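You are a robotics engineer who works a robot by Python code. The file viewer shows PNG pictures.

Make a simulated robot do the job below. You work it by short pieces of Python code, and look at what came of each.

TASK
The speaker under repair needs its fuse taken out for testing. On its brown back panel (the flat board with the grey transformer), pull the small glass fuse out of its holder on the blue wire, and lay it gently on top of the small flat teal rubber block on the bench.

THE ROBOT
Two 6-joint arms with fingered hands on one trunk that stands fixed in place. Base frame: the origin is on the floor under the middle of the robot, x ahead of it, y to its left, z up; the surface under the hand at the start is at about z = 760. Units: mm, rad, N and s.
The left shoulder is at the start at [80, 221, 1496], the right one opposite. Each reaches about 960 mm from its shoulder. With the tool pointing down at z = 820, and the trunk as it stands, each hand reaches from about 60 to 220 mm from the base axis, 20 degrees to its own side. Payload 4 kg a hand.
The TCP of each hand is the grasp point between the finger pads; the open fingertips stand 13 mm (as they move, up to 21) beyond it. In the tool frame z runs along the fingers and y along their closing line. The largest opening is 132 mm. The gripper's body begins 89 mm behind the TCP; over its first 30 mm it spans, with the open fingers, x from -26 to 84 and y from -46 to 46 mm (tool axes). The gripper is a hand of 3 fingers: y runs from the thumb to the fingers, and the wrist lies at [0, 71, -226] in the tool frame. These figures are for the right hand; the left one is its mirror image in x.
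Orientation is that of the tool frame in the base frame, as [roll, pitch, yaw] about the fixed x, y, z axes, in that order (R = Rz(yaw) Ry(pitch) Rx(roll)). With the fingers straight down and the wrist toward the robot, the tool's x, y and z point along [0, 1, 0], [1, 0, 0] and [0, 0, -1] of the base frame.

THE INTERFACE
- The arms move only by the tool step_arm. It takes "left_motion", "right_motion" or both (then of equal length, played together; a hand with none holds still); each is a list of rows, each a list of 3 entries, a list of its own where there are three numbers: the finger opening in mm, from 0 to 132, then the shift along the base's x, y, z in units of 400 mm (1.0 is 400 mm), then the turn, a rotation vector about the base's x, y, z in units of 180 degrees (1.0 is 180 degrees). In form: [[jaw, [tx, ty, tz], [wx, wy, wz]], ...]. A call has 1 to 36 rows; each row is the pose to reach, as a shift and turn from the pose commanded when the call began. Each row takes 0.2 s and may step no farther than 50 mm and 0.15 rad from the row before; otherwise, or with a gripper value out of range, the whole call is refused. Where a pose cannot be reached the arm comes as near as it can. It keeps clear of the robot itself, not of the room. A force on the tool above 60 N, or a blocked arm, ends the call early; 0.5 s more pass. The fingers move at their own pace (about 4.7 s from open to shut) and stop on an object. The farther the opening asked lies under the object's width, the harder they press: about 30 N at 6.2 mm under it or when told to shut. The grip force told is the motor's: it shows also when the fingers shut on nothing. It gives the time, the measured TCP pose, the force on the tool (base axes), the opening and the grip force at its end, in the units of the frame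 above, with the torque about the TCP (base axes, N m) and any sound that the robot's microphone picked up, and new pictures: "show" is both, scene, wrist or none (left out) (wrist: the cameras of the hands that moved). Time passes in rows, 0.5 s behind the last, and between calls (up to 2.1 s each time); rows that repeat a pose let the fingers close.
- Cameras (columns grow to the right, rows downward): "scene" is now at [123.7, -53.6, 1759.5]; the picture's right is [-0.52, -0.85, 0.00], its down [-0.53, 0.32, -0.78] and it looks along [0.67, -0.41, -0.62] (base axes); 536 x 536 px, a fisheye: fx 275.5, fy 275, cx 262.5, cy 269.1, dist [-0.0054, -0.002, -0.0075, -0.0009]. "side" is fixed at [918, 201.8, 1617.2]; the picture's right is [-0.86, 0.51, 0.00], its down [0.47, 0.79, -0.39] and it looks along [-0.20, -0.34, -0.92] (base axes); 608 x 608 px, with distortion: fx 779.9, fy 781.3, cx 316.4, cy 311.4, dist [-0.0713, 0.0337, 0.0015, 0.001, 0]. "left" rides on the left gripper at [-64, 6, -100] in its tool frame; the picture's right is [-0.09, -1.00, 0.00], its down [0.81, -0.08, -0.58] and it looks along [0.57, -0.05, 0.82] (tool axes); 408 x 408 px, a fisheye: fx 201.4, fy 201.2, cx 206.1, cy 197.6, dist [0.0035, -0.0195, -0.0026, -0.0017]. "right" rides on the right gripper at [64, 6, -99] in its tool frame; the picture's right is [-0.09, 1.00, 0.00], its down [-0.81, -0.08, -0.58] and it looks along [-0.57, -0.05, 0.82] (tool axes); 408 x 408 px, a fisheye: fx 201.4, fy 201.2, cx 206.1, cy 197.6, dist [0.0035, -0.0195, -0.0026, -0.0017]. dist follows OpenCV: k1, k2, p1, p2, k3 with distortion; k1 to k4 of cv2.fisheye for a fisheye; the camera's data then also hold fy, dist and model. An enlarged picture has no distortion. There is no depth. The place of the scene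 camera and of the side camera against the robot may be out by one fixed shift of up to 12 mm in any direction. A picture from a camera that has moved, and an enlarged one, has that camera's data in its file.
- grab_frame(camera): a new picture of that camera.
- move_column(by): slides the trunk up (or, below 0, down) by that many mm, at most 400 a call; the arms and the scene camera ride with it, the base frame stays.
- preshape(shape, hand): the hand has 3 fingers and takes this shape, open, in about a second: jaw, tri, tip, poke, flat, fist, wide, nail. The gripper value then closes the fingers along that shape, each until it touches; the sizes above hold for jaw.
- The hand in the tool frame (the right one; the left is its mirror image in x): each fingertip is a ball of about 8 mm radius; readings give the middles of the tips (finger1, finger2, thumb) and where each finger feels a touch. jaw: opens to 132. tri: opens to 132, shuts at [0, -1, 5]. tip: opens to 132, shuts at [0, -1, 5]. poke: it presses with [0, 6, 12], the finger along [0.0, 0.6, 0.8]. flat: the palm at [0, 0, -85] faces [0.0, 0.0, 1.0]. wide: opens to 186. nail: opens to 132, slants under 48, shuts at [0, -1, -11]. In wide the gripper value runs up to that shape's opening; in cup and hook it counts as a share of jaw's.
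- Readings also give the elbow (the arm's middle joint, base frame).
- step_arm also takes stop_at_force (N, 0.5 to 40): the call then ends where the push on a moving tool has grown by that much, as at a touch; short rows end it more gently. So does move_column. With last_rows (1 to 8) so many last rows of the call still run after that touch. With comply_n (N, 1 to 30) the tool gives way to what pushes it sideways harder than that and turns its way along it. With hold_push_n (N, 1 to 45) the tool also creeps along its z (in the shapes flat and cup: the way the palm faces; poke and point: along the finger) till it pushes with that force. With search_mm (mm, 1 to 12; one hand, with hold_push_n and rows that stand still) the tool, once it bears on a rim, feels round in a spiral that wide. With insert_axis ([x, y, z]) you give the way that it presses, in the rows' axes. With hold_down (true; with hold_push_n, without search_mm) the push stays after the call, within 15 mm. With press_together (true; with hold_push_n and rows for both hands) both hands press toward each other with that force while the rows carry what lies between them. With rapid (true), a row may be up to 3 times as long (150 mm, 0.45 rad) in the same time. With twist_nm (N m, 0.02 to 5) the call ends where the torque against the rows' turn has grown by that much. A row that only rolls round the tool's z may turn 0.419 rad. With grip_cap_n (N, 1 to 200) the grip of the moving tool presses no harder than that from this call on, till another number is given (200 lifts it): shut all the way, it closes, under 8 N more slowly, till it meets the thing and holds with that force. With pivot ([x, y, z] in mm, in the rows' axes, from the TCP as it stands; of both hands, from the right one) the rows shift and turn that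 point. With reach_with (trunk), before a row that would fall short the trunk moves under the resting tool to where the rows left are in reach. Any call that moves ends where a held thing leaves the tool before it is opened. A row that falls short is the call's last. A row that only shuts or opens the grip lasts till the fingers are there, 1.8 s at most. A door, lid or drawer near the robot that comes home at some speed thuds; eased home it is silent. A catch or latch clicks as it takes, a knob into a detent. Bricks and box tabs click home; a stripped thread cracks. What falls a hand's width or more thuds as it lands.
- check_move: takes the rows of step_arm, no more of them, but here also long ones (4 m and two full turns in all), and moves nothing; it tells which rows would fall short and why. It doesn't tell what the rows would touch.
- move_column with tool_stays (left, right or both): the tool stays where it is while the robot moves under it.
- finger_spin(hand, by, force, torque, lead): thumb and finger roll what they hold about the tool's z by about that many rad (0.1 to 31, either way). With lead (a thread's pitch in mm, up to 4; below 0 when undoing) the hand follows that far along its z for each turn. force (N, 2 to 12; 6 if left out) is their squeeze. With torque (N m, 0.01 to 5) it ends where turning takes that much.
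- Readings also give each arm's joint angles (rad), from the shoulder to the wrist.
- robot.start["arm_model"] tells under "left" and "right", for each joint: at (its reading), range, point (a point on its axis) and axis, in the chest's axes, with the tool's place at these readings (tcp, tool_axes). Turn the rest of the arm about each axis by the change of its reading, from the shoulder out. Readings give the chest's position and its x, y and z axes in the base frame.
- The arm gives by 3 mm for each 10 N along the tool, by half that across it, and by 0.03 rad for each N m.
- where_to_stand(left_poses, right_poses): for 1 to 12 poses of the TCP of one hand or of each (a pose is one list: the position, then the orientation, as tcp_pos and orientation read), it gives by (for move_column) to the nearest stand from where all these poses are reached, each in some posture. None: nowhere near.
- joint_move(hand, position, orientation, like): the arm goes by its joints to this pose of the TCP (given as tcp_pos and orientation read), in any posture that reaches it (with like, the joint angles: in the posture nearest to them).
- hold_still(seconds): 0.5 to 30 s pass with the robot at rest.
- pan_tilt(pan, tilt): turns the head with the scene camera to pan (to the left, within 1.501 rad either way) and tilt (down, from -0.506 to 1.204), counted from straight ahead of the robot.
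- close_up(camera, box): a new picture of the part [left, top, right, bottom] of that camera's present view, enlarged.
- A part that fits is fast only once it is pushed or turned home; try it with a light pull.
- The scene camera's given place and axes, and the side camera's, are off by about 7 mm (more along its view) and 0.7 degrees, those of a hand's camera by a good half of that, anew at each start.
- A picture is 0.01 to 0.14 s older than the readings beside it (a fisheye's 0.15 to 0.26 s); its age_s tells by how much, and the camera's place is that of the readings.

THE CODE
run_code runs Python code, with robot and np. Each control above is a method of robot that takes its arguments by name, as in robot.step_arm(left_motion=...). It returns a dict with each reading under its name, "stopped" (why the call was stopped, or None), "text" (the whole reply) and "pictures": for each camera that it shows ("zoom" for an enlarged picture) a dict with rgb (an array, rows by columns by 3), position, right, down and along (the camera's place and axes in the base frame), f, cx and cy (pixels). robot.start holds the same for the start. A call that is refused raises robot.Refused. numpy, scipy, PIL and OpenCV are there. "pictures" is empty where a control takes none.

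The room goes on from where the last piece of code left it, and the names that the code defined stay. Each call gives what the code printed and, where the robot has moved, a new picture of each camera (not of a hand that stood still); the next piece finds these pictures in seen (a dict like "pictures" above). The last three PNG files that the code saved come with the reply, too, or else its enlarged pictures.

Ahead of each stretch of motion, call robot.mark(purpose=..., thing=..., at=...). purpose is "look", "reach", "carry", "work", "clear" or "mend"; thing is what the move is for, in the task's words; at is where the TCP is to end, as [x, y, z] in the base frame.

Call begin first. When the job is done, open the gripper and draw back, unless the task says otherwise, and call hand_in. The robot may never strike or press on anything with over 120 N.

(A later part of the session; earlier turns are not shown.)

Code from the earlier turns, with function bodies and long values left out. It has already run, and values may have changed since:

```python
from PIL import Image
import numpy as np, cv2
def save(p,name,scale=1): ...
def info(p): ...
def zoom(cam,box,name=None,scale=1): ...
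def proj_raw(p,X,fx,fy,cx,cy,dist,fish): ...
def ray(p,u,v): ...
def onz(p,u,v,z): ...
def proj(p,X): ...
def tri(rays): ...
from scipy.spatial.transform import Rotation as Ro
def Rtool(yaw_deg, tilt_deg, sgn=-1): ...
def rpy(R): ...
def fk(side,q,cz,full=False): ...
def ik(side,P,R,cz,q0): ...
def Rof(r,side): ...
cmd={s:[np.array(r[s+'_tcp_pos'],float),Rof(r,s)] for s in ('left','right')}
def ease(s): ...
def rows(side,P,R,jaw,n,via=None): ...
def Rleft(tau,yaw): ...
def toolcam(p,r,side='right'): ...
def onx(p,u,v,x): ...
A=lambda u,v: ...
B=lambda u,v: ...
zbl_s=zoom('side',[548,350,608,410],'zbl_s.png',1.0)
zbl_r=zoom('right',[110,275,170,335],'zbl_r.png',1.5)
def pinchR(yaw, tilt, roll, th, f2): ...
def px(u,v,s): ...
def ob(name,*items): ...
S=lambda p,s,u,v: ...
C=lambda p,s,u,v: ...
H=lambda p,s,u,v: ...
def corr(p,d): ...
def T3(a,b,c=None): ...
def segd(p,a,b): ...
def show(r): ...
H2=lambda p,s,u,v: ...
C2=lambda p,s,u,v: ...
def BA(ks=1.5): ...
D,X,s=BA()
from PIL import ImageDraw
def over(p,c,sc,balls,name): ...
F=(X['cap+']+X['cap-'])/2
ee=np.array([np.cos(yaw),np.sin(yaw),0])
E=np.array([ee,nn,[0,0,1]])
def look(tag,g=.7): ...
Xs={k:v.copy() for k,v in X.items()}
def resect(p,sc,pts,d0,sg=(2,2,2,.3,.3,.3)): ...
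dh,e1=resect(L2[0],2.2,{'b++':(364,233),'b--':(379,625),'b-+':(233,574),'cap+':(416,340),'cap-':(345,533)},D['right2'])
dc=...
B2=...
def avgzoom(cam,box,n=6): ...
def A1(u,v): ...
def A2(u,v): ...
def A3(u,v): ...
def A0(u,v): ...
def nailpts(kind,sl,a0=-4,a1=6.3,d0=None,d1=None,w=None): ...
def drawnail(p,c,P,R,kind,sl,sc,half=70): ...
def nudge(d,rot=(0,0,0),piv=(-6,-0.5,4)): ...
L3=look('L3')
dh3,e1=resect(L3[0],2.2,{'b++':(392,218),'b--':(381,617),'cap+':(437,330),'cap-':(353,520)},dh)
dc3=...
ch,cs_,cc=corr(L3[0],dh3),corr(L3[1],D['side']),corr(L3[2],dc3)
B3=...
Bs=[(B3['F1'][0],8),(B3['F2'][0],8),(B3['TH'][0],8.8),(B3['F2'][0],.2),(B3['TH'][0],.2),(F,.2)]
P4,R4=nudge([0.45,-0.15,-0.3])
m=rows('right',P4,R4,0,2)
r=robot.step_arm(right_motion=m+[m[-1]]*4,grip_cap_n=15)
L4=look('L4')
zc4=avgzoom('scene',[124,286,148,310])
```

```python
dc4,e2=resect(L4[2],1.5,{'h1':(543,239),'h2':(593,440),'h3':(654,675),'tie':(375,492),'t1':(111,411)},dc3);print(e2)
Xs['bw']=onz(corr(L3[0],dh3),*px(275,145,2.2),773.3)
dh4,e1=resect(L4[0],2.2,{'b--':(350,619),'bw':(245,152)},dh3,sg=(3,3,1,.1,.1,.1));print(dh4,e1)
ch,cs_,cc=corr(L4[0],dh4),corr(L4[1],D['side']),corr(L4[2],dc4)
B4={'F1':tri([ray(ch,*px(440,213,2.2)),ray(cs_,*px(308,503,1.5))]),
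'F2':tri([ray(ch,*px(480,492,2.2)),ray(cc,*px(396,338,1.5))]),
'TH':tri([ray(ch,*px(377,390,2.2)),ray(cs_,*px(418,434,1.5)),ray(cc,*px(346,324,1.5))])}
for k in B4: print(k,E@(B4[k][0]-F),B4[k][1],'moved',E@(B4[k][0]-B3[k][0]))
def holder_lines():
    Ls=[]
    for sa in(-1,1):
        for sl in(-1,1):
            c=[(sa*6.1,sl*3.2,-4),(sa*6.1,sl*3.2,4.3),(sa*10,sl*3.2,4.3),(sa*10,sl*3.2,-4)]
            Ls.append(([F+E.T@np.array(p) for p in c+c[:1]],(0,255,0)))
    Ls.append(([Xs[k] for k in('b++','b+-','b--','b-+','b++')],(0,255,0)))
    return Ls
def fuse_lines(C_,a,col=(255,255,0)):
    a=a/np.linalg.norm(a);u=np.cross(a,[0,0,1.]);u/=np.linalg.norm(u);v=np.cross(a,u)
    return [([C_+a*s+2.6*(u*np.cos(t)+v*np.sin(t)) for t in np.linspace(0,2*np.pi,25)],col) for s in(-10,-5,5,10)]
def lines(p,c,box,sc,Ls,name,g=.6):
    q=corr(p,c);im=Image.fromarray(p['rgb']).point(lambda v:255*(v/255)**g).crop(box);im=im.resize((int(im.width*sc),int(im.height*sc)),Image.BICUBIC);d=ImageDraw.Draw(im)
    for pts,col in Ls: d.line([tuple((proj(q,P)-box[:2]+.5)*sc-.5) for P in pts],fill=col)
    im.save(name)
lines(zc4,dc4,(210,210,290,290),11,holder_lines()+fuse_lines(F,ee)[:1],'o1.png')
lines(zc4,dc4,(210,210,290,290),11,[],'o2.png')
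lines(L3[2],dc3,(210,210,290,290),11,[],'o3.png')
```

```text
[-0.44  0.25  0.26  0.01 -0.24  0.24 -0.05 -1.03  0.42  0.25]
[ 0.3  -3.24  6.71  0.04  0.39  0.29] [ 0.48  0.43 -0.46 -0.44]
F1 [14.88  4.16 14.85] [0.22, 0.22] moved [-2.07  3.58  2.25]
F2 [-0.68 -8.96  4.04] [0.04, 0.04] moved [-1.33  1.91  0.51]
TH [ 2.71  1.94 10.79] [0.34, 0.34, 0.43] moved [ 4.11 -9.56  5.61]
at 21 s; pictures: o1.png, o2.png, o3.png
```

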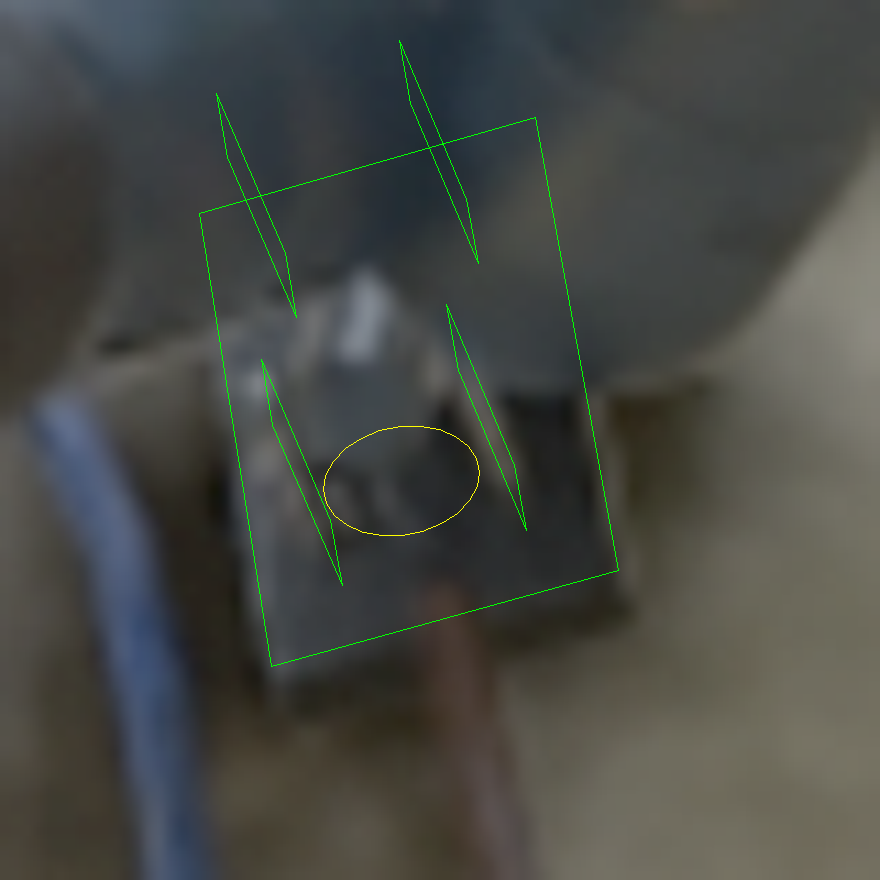

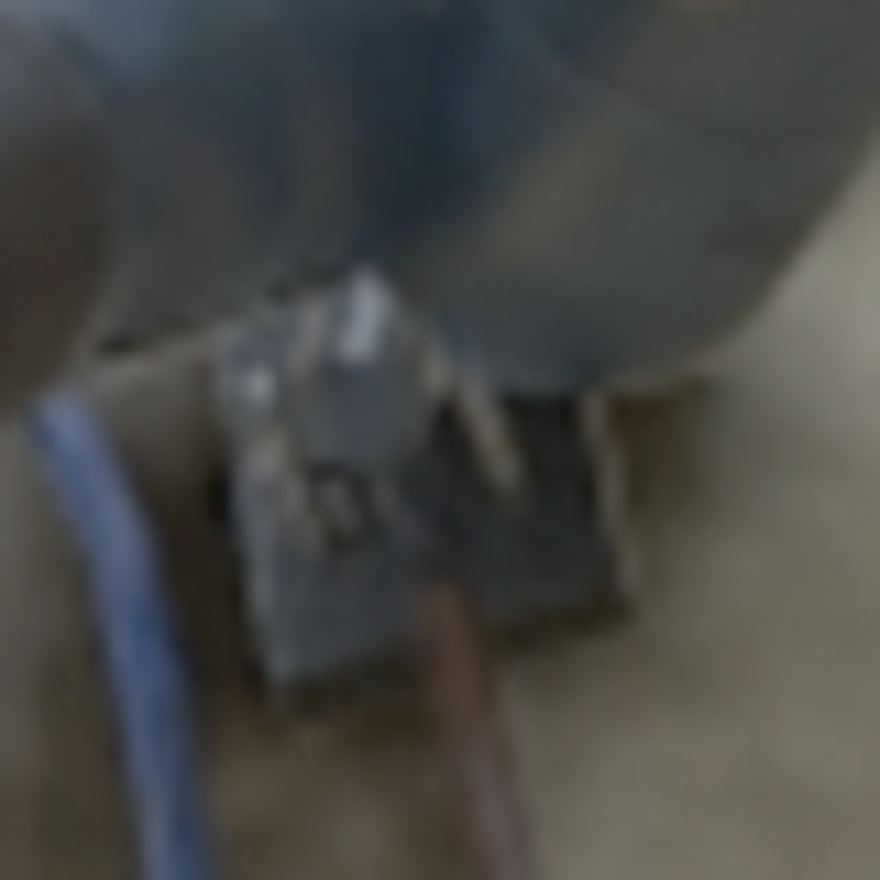

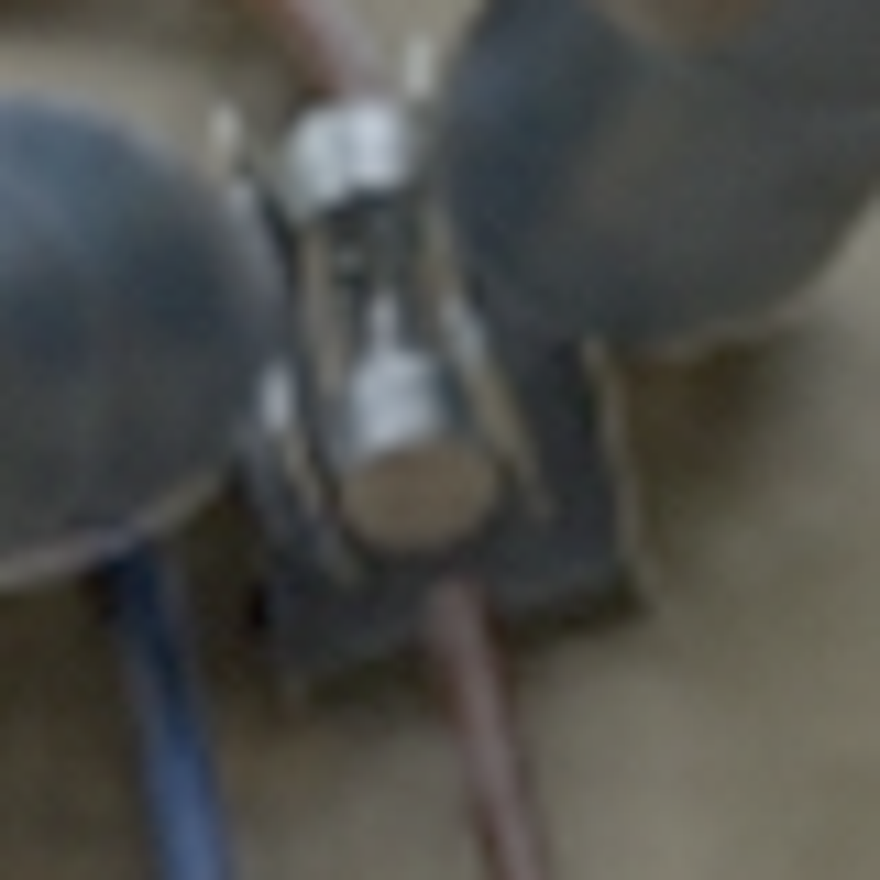

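```python
P5,R5=nudge([0.5,-2,9])
robot.mark(purpose='mend',thing='the small glass fuse',at=[float(v) for v in P5])
m=rows('right',P5,R5,0,6,via=[nudge([1,-2.5,3])[0]])
r=robot.step_arm(right_motion=m+[m[-1]]);cmd['right']=[P5,R5];show(r);r5h=r
L5=look('L5')
zc5=avgzoom('scene',[124,286,148,310])
Image.fromarray(zc5['rgb']).point(lambda v:255*(v/255)**.6).crop((180,170,320,310)).resize((980,980),Image.BICUBIC).save('L5c.png')
```

```text
time: 22.3
right_tcp_pos: [853.4, -14.1, 801.2]
right_orientation: [2.885, -0.491, 0.574]
right_contact_force: [0.8, 0.0, -0.4]
right_ft_torque: [-0.02, 0.01, -0.02]
right_opening: 0.0
right_grasp_force: 6.6
right_shape: tip
right_fingertips: [[12.1, 4.2, 4.1], [-12.0, 2.4, 3.8], [0.4, -3.2, 1.8]]
right_touch: [-, [-7.3, 0.1, 10.7], -]
right_joint angles: [-0.195, 1.124, 0.0, 0.677, 0.59, -1.518, 1.134]
right_elbow: [425.9, -153.7, 971.6]
right joints allow a turn about the tool's z of: [1.571, -0.349]
chest position: [4.1, 0.1, 1097.4]
chest axes: [[1.0, 0.0001, -0.0037], [-0.0001, 1.0, -0.0006], [0.0037, 0.0006, 1.0]]
at 22 s; pictures: scene, right, side, L5h.png, L5s.png, L5c.png
```

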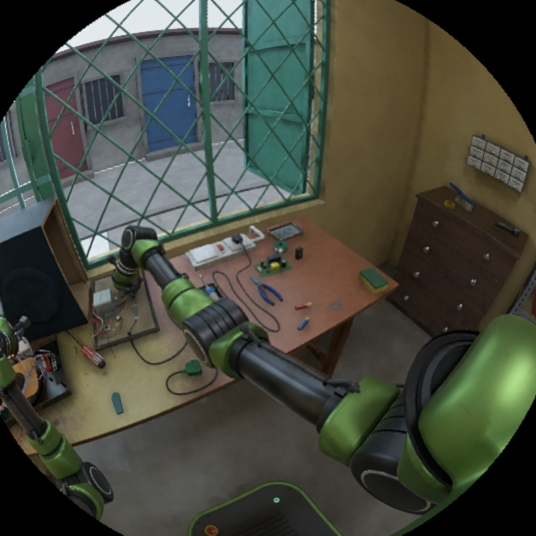

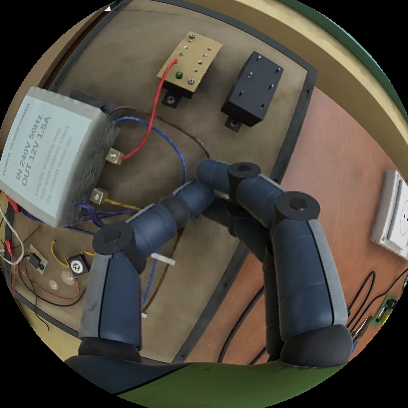

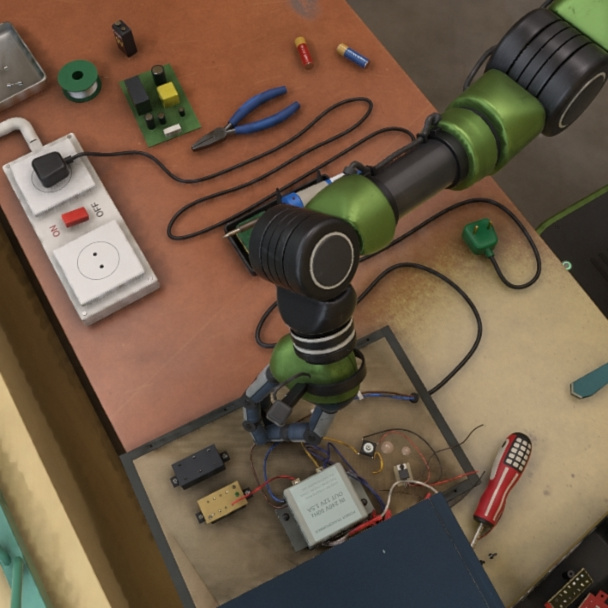

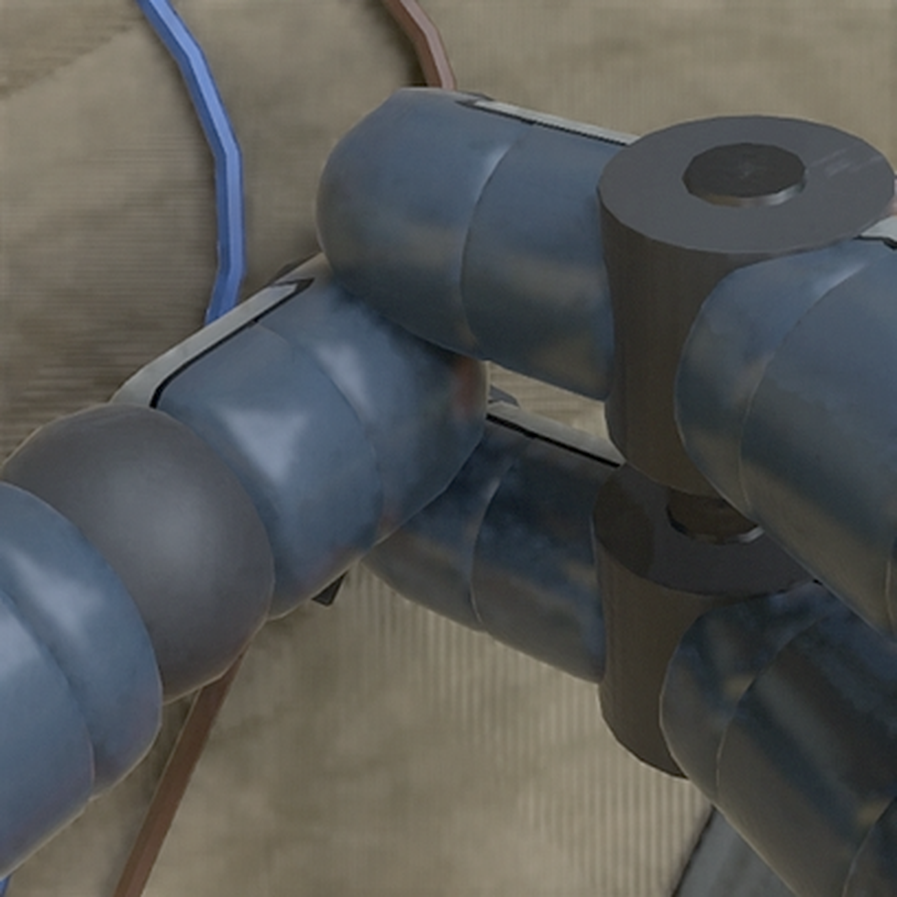

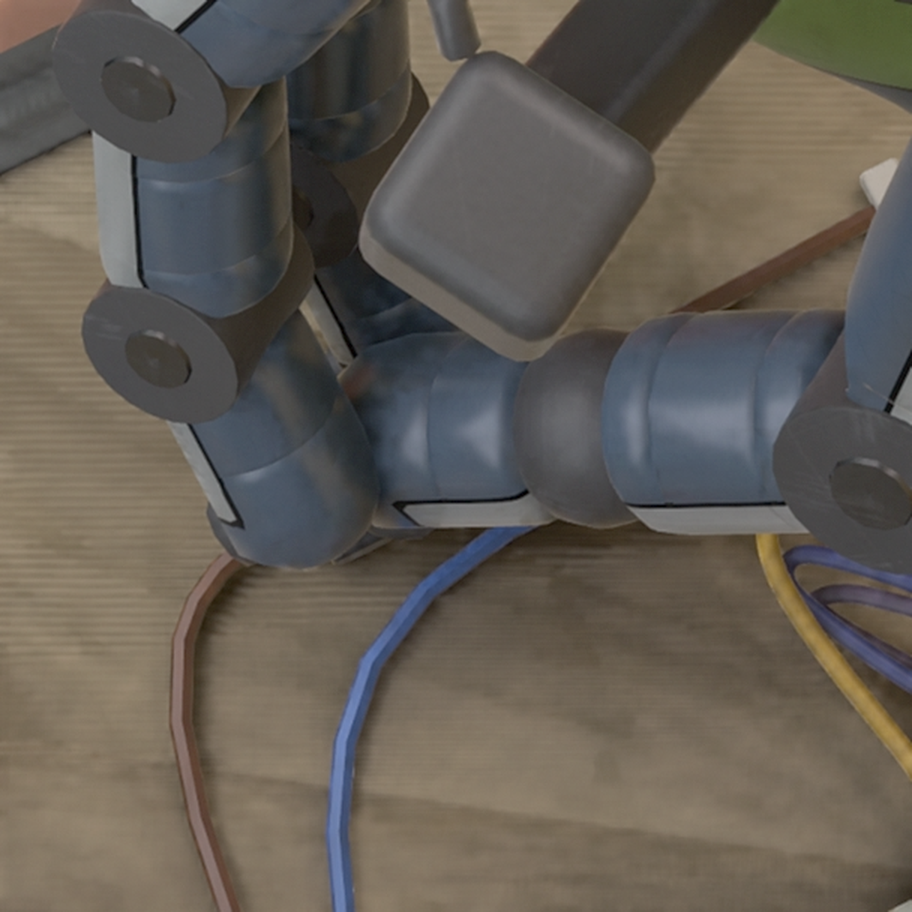

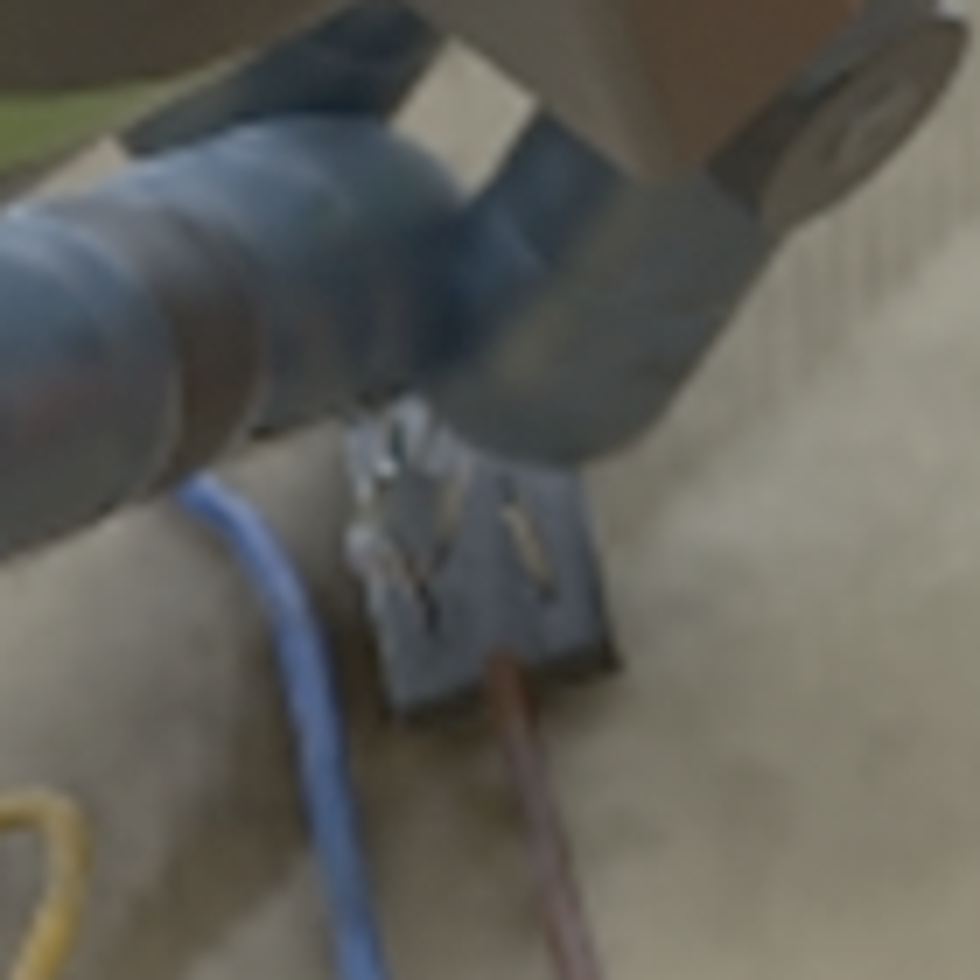

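```python
def stack(cam,box,n=12):
    rng=np.random.default_rng(0);ref=zoom(cam,box);H_=ref['rgb'].shape[0];acc=0;S_=4
    for i in range(n):
        b=[v+o for v,o in zip(box,np.tile(rng.uniform(-2,2,2),2))]
        p=zoom(cam,[float(v) for v in b]);k=p['f']/ref['f']
        M=np.array([[k/S_,0,p['cx']+k*(.5/S_-.5-ref['cx'])],[0,k/S_,p['cy']+k*(.5/S_-.5-ref['cy'])]])
        acc=acc+cv2.warpAffine(p['rgb'].astype(np.float32),M,(H_*S_,H_*S_),flags=cv2.INTER_CUBIC|cv2.WARP_INVERSE_MAP)
    a=acc/n;a=a+1.2*(a-cv2.GaussianBlur(a,(0,0),5))
    q=dict(ref);q['rgb']=np.clip(a,0,255).astype(np.uint8);q['f']=ref['f']*S_;q['cx']=(ref['cx']+.5)*S_-.5;q['cy']=(ref['cy']+.5)*S_-.5
    return q
sc5=stack('scene',[124,286,148,310]);print(info(zc5))
dc5=dc4
lines(sc5,dc5,(820,800,1160,1140),2.8,[],'o1.png')
lines(sc5,dc5,(820,800,1160,1140),2.8,holder_lines(),'o2.png')
zq=zoom('side',[252,425,292,465]);lines(zq,D['side'],(100,100,500,500),2.2,[],'o3.png')
```

```text
{'position': array([ 122. ,  -52.5, 1361.4]), 'right': array([-0.52, -0.85,  0.  ]), 'down': array([-0.53,  0.32, -0.78]), 'along': array([ 0.67, -0.41, -0.62]), 'f': 1999.5, 'cx': 1265.6, 'cy': 38.1, 'age_s': 0.201, 'rgb': (536, 536, 3)}
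at 22 s; pictures: o1.png, o2.png, o3.png
```

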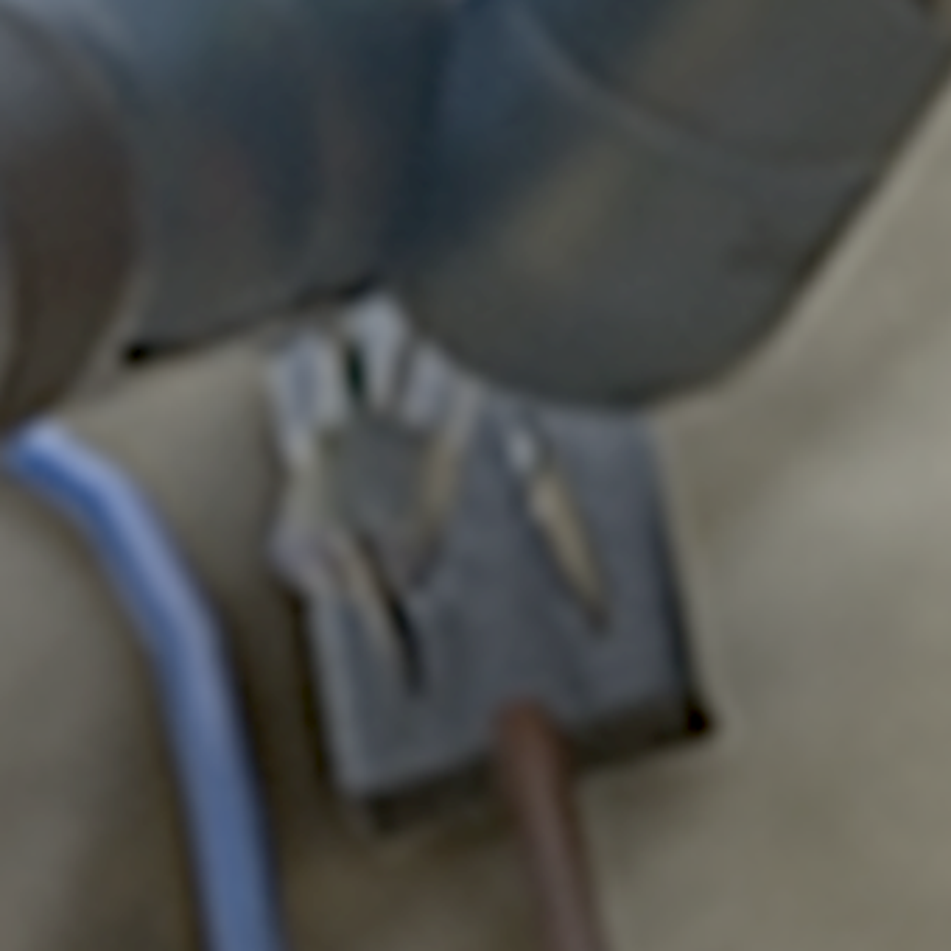

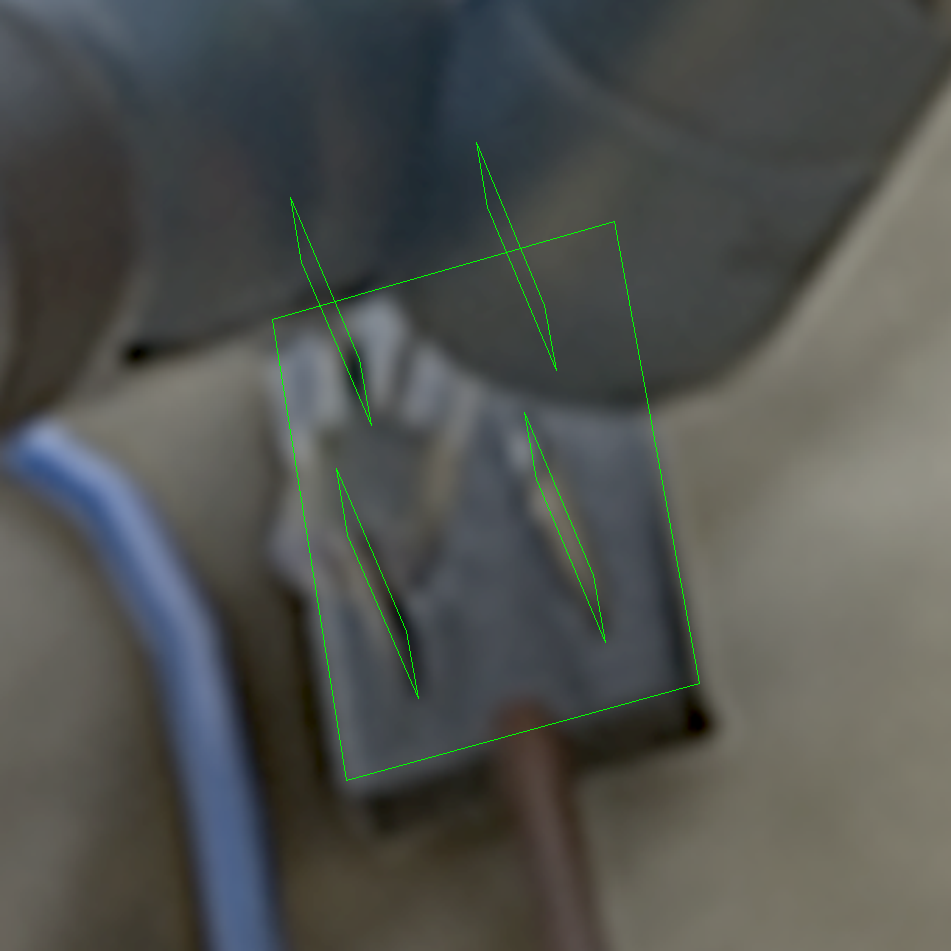

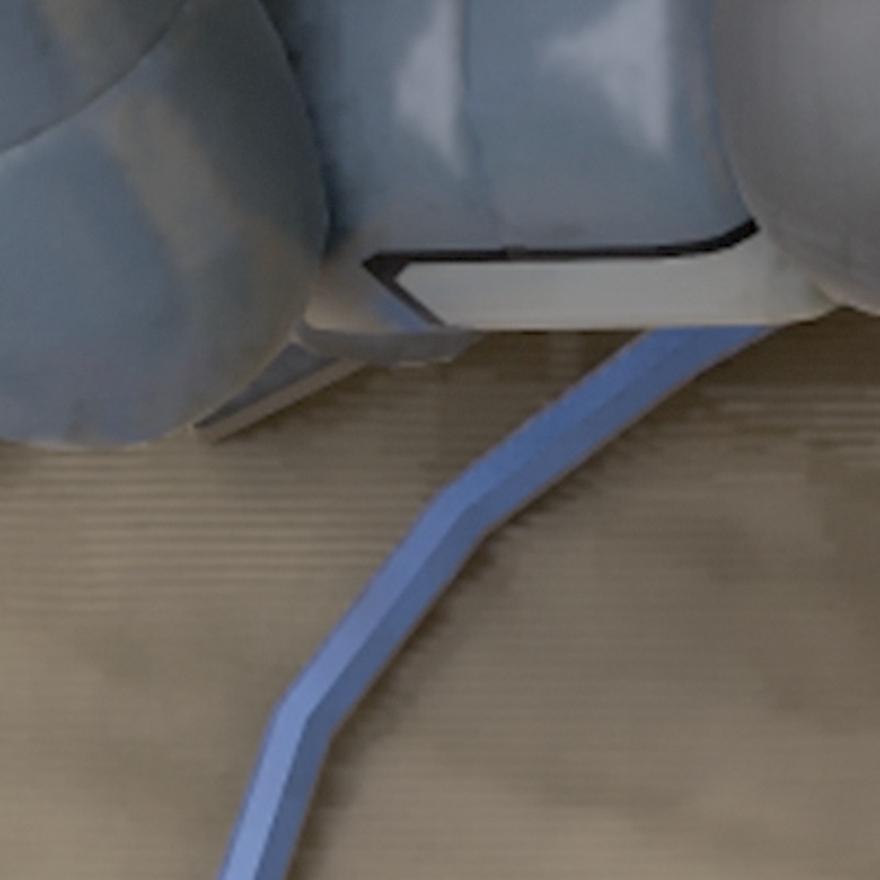

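```python
P6,R6=nudge([0,0,6])
robot.mark(purpose='mend',thing='the small glass fuse',at=[float(v) for v in P6])
m=rows('right',P6,R6,0,5)
r=robot.step_arm(right_motion=m+[m[-1]]);cmd['right']=[P6,R6];show(r);r6h=r
L6=look('L6')
sc6=stack('scene',[124,286,148,310],8)
lines(sc6,dc5,(820,760,1160,1100),2.8,[],'L6c.png')
```

```text
time: 23.6
right_tcp_pos: [855.3, -13.8, 806.4]
right_orientation: [2.885, -0.491, 0.574]
right_contact_force: [0.3, 0.2, -0.6]
right_ft_torque: [0.02, 0.02, 0.0]
right_opening: 0.0
right_grasp_force: 6.9
right_shape: tip
right_fingertips: [[12.1, 4.2, 4.1], [-12.0, 2.4, 3.8], [0.4, -3.2, 1.8]]
right_touch: [-, [-6.4, -0.4, 11.6], -]
right_joint angles: [-0.195, 1.131, 0.0, 0.682, 0.59, -1.527, 1.141]
right_elbow: [428.5, -152.3, 970.4]
right joints allow a turn about the tool's z of: [1.571, -0.349]
chest position: [4.1, 0.1, 1097.4]
chest axes: [[1.0, 0.0, -0.0037], [0.0, 1.0, -0.0006], [0.0037, 0.0006, 1.0]]
at 24 s; pictures: scene, right, side, L6h.png, L6s.png, L6c.png
```

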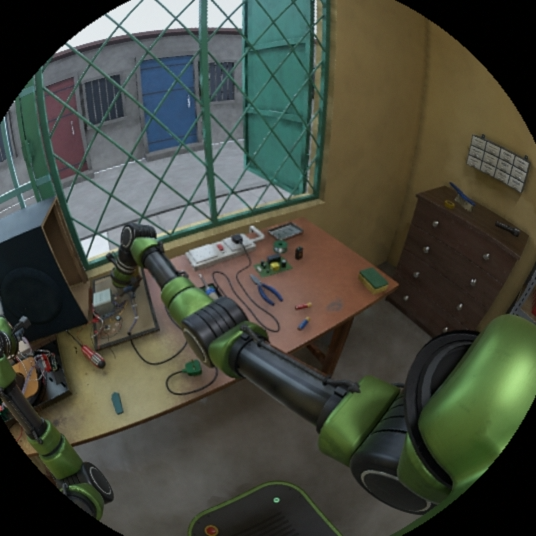

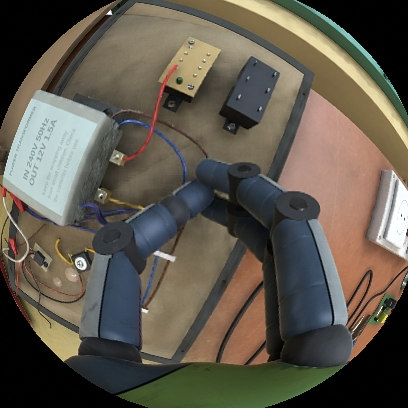

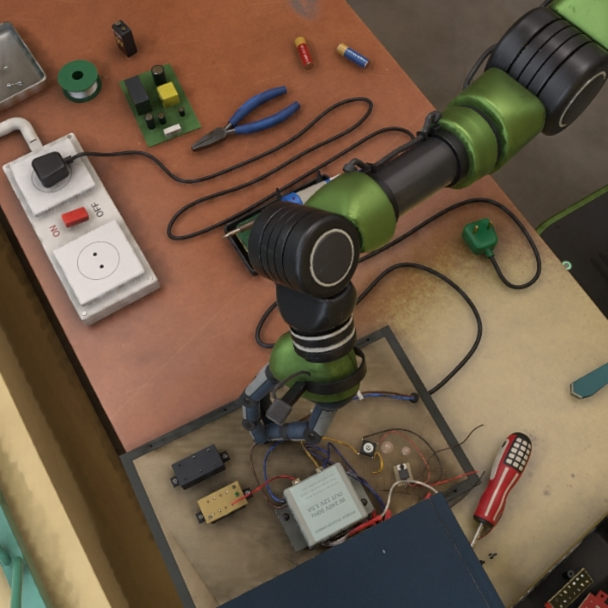

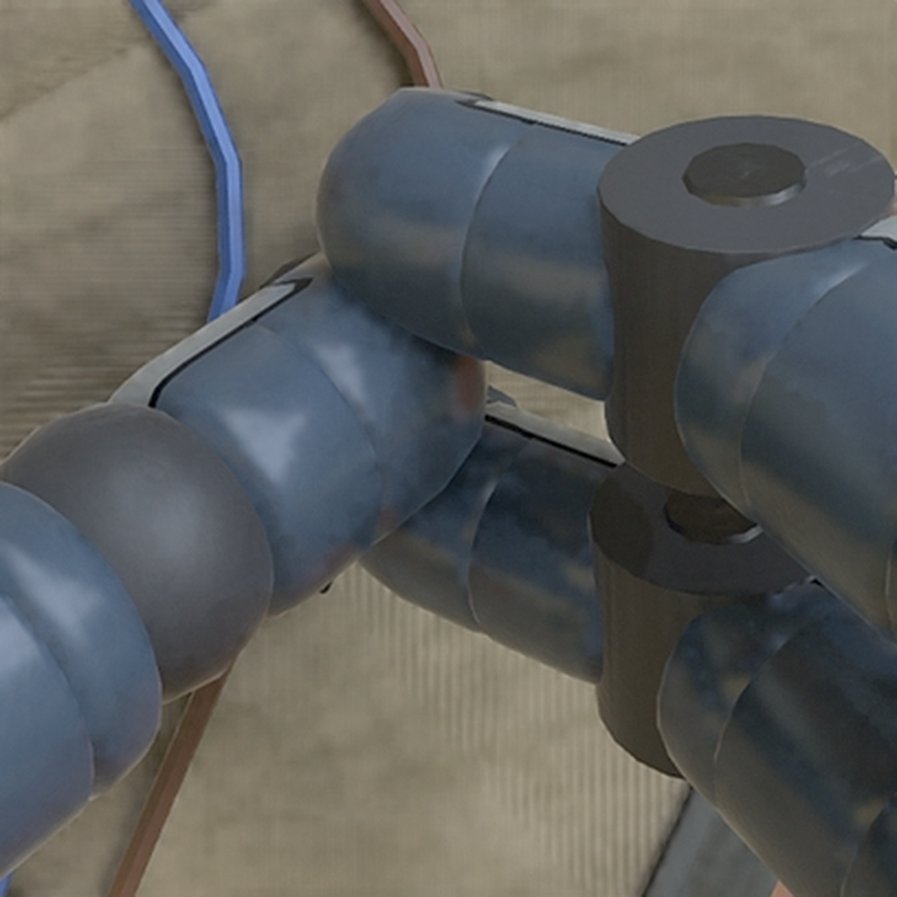

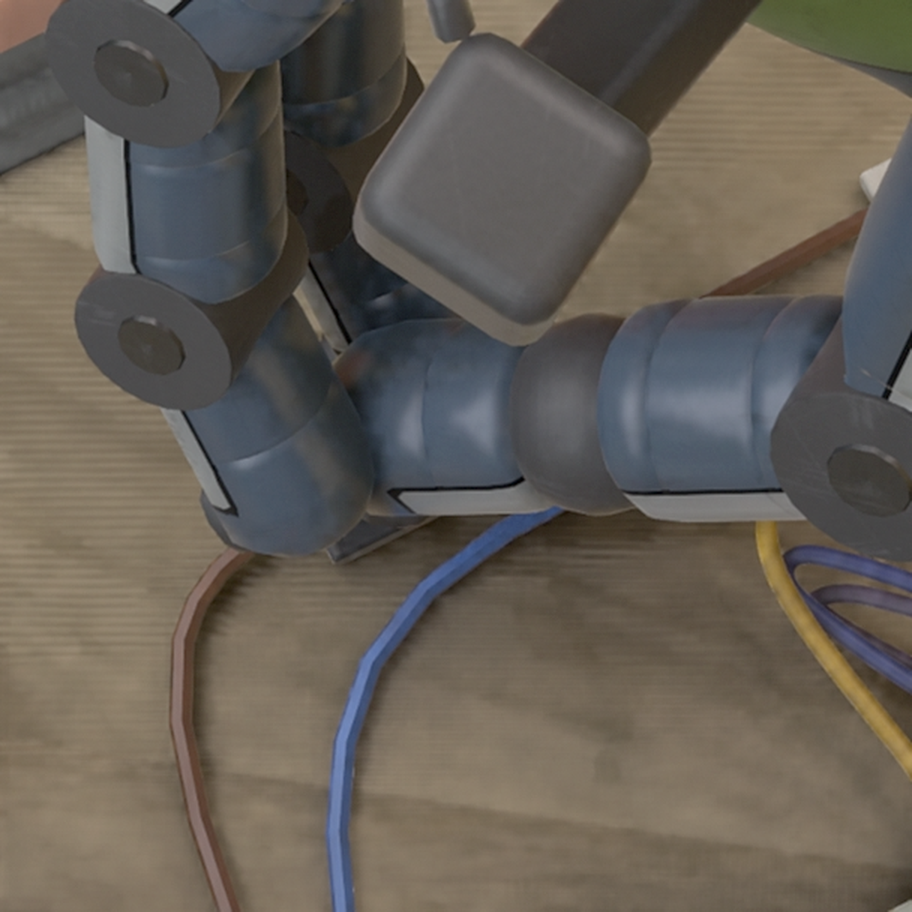

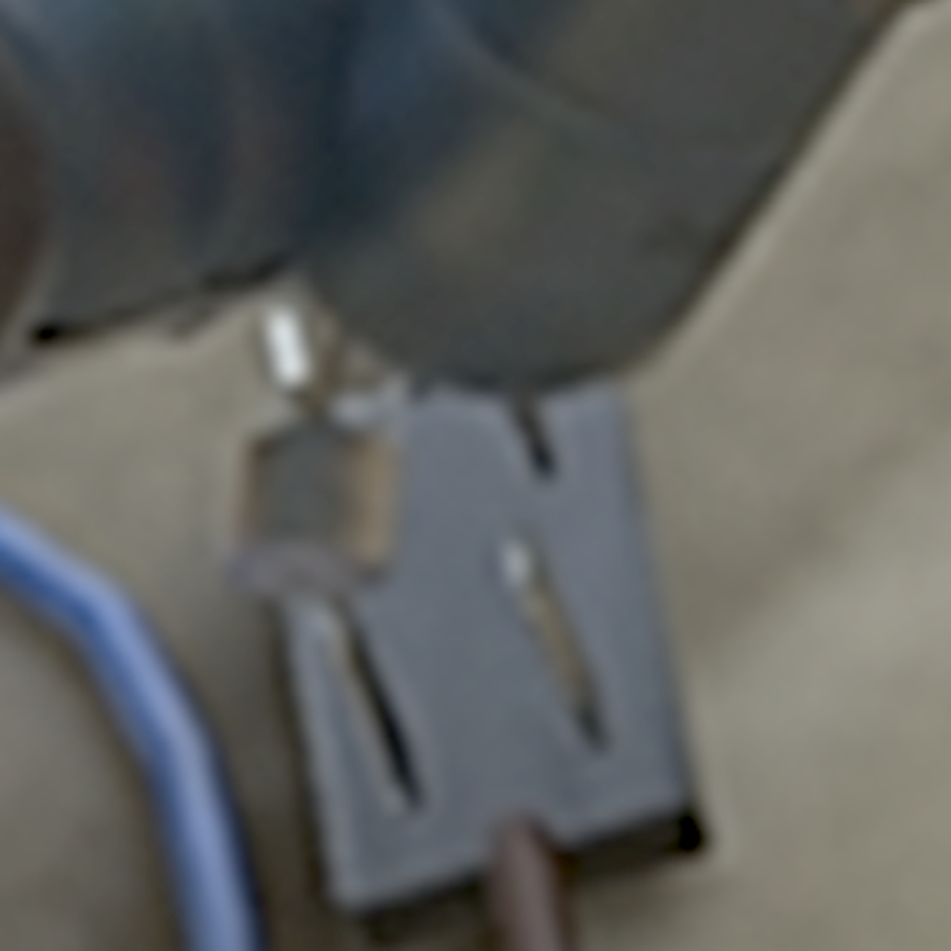

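```python
dc6,e2=resect(L6[2],1.5,{'h1':(543,239)},dc4) if False else (dc4,None)
zc6=avgzoom('scene',[124,286,148,310],3);save(zc6,'zc6.png',1.5)
c6=corr(sc6,dc4)
def P6_(u,v): a,b=px(u,v,2.8);return a+820,b+760
R6m=Rof(r6h,'right');f2t=np.array([-12,2.8,3.8])
o,d=ray(c6,*P6_(505,182));F2w=o+d*((F+E.T@np.array([-1,-8,18])-o)@d);print('F2',E@(F2w-F))
tc=dict(c6);tc['position']=R6m.T@(c6['position']-F2w)+f2t
for k in('right','down','along'):tc[k]=R6m.T@c6[k]
for nm,uv in (('end',(307,572)),('capback',(327,452))):
    o,d=ray(tc,*P6_(*uv));print(nm,d,[ (o+d*(z-o[2])/d[2]).round(1) for z in (9,11,13,15)])
print('x axis in picture',(proj(tc,[-15,-2,12])-proj(tc,[-20,-2,12]))*2.8)
zb6=avgzoom('scene',[104,389,132,417],3);save(zb6,'zb6.png',1.5)
for yw in (0,-15,15):
    Rp=Rtool(yw,0);print(yw,ik('right',np.array([514,122,780]),Rp,1097.4,[-.7,.4,0,2,.3,-1.6,2.3]))
```

```text
F2 [-2.18 -6.62 16.71]
end [0.31 0.15 0.94] [array([-15.9, -11.1,   9. ]), array([-15.2, -10.8,  11. ]), array([-14.5, -10.5,  13. ]), array([-13.9, -10.1,  15. ])]
capback [0.31 0.15 0.94] [array([-13.1,  -7.4,   9. ]), array([-12.5,  -7.1,  11. ]), array([-11.8,  -6.8,  13. ]), array([-11.1,  -6.4,  15. ])]
x axis in picture [-108.18  -83.36]
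0 (array([-0.56,  0.57,  0.  ,  1.74,  0.6 , -1.84,  2.44]), np.float64(8.46043425774113e-13))
-15 (array([-0.58,  0.54,  0.  ,  1.79,  0.45, -1.76,  2.63]), np.float64(3.1631975074007635e-13))
15 (array([-0.55,  0.61,  0.  ,  1.67,  0.72, -1.94,  2.24]), np.float64(4.312506899241076e-13))
at 24 s; pictures: zc6.png, zb6.png
```

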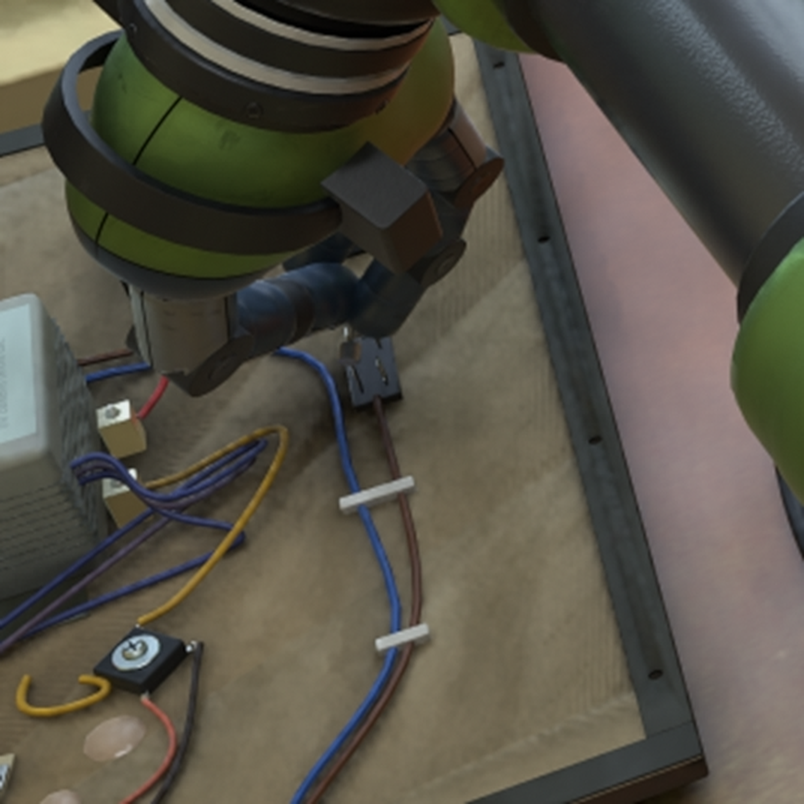

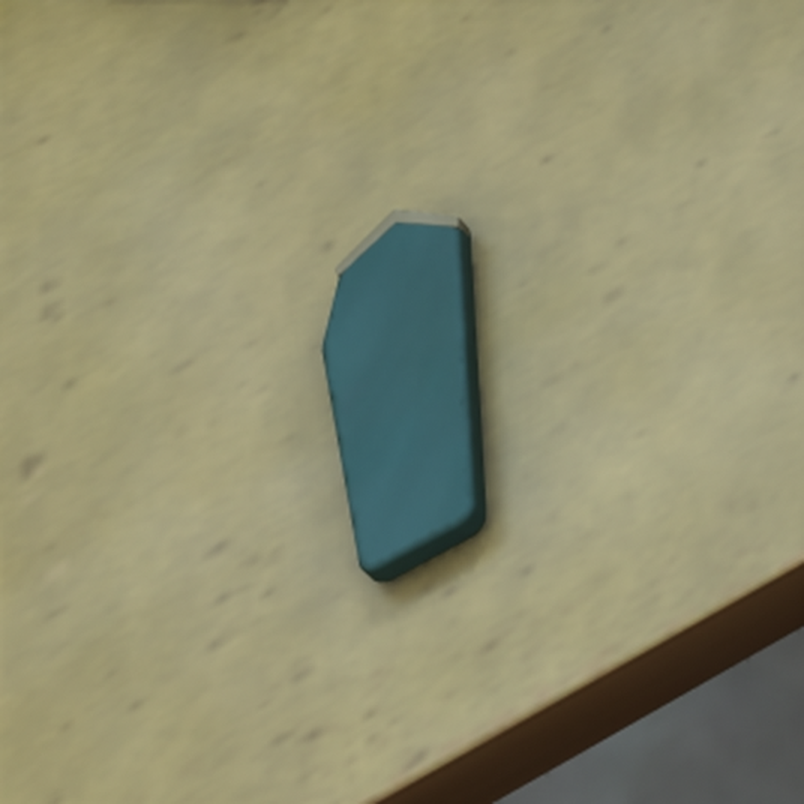

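```python
cb=corr(zb6,dc3)
print('blk',tri([ray(cb,*px(397,224,1.5)),ray(corr(zbl_s,D['side']),258,422),ray(corr(zbl_r,D['right']),*px(315,183,1.5))]))
BL=[onz(cb,*px(u,v,1.5),763.3) for u,v in [(393,211),(459,219),(475,510),(361,570),(323,350),(337,272)]];print(np.array(BL))
piv=np.array([-6,0,12.5]);fc=np.array([-9,-3,12.5])
RP=Rtool(0,0);target=np.array([507,122.5,795.])   # fuse middle
PP=target-RP@fc
def rows_piv(P,R,jaw,n,via,piv):
    P0,R0_=cmd['right'];w=Ro.from_matrix(R@R0_.T).as_rotvec();out=[];path=[]
    for i in range(1,n+1):
        s=ease(i/n);c=[P0+R0_@piv]+[np.array(v,float) for v in via]+[P+R@piv]
        while len(c)>1: c=[c[k]*(1-s)+c[k+1]*s for k in range(len(c)-1)]
        sr=s*s*(3-2*s);Rk=Ro.from_rotvec(w*sr).as_matrix()@R0_;p=c[0]-Rk@piv;path.append(c[0])
        out.append([float(jaw),[float(x) for x in (p-P0)/400],[float(x) for x in w*sr/np.pi]])
    return out,np.array(path)
c0=cmd['right'][0]+cmd['right'][1]@piv
m,path=rows_piv(PP,RP,0,28,[c0+[-15,0,40],[620,20,815],[530,105,812]],piv);print(c0,path[::2])
c=robot.check_move(right_motion=m);print(c['text'])
assert 'every row is in reach' in c['text']
robot.mark(purpose='carry',thing='the small glass fuse',at=[float(v) for v in PP])
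r=robot.step_arm(right_motion=m+[m[-1]]);show(r);print(r['stopped']);r7h=r
if r['stopped'] is None: cmd['right']=[PP,RP]
zc7=avgzoom('scene',[102,384,130,412],4);lines(zc7,dc3,(100,80,436,456),2.6,[],'L7c.png',.75)
zh7=zoom('right',[140,120,280,260],'L7h.png',2.2)
zs7=zoom('side',[528,320,608,400],'L7s.png',1.3)
```

```text
blk (array([531.73, 118.54, 762.22]), [0.25, 0.29, 0.38])
[[533.73 118.51 763.3 ]
 [525.65 108.06 763.3 ]
 [469.8  110.88 763.3 ]
 [469.8  128.7  763.3 ]
 [513.13 131.6  763.3 ]
 [526.96 128.36 763.3 ]]
[856.85 -17.27 793.91] [[856.65 -17.27 794.41]
 [854.22 -17.09 798.13]
 [845.56 -15.94 804.22]
 [825.52 -12.4  810.65]
 [791.02  -4.88 815.51]
 [743.43   7.76 817.77]
 [688.55  25.48 817.39]
 [634.41  46.75 815.03]
 [588.14  68.79 811.53]
 [553.68  88.44 807.53]
 [531.32 103.36 803.48]
 [518.7  112.78 799.77]
 [512.58 117.55 796.84]
 [510.26 119.31 795.21]]
every row is in reach
right fingertips at the last pose, as now bent (base frame): [[527.0, 115.0, 803.0], [503.0, 116.0, 803.0], [515.0, 122.0, 805.0]]
time: 29.5
right_tcp_pos: [515.0, 119.0, 808.3]
right_orientation: [-3.141, -0.007, 0.006]
right_contact_force: [-0.8, 0.2, -0.1]
right_ft_torque: [0.0, -0.06, 0.01]
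right_opening: 0.0
right_grasp_force: 6.7
right_shape: tip
right_fingertips: [[12.1, 4.2, 4.1], [-11.5, 1.8, 4.1], [0.4, -3.2, 1.8]]
right_touch: [-, [-7.0, 0.2, 10.2], -]
right_joint angles: [-0.557, 0.607, 0.0, 1.778, 0.613, -1.899, 2.466]
right_elbow: [287.4, -89.9, 812.0]
right joints allow a turn about the tool's z of: [0.698, -0.175]
chest position: [3.4, 1.2, 1097.5]
chest axes: [[1.0, 0.0, -0.003], [0.0, 1.0, -0.001], [0.003, 0.001, 1.0]]
None
at 30 s; pictures: scene, right, side, L7c.png, L7h.png, L7s.png
```

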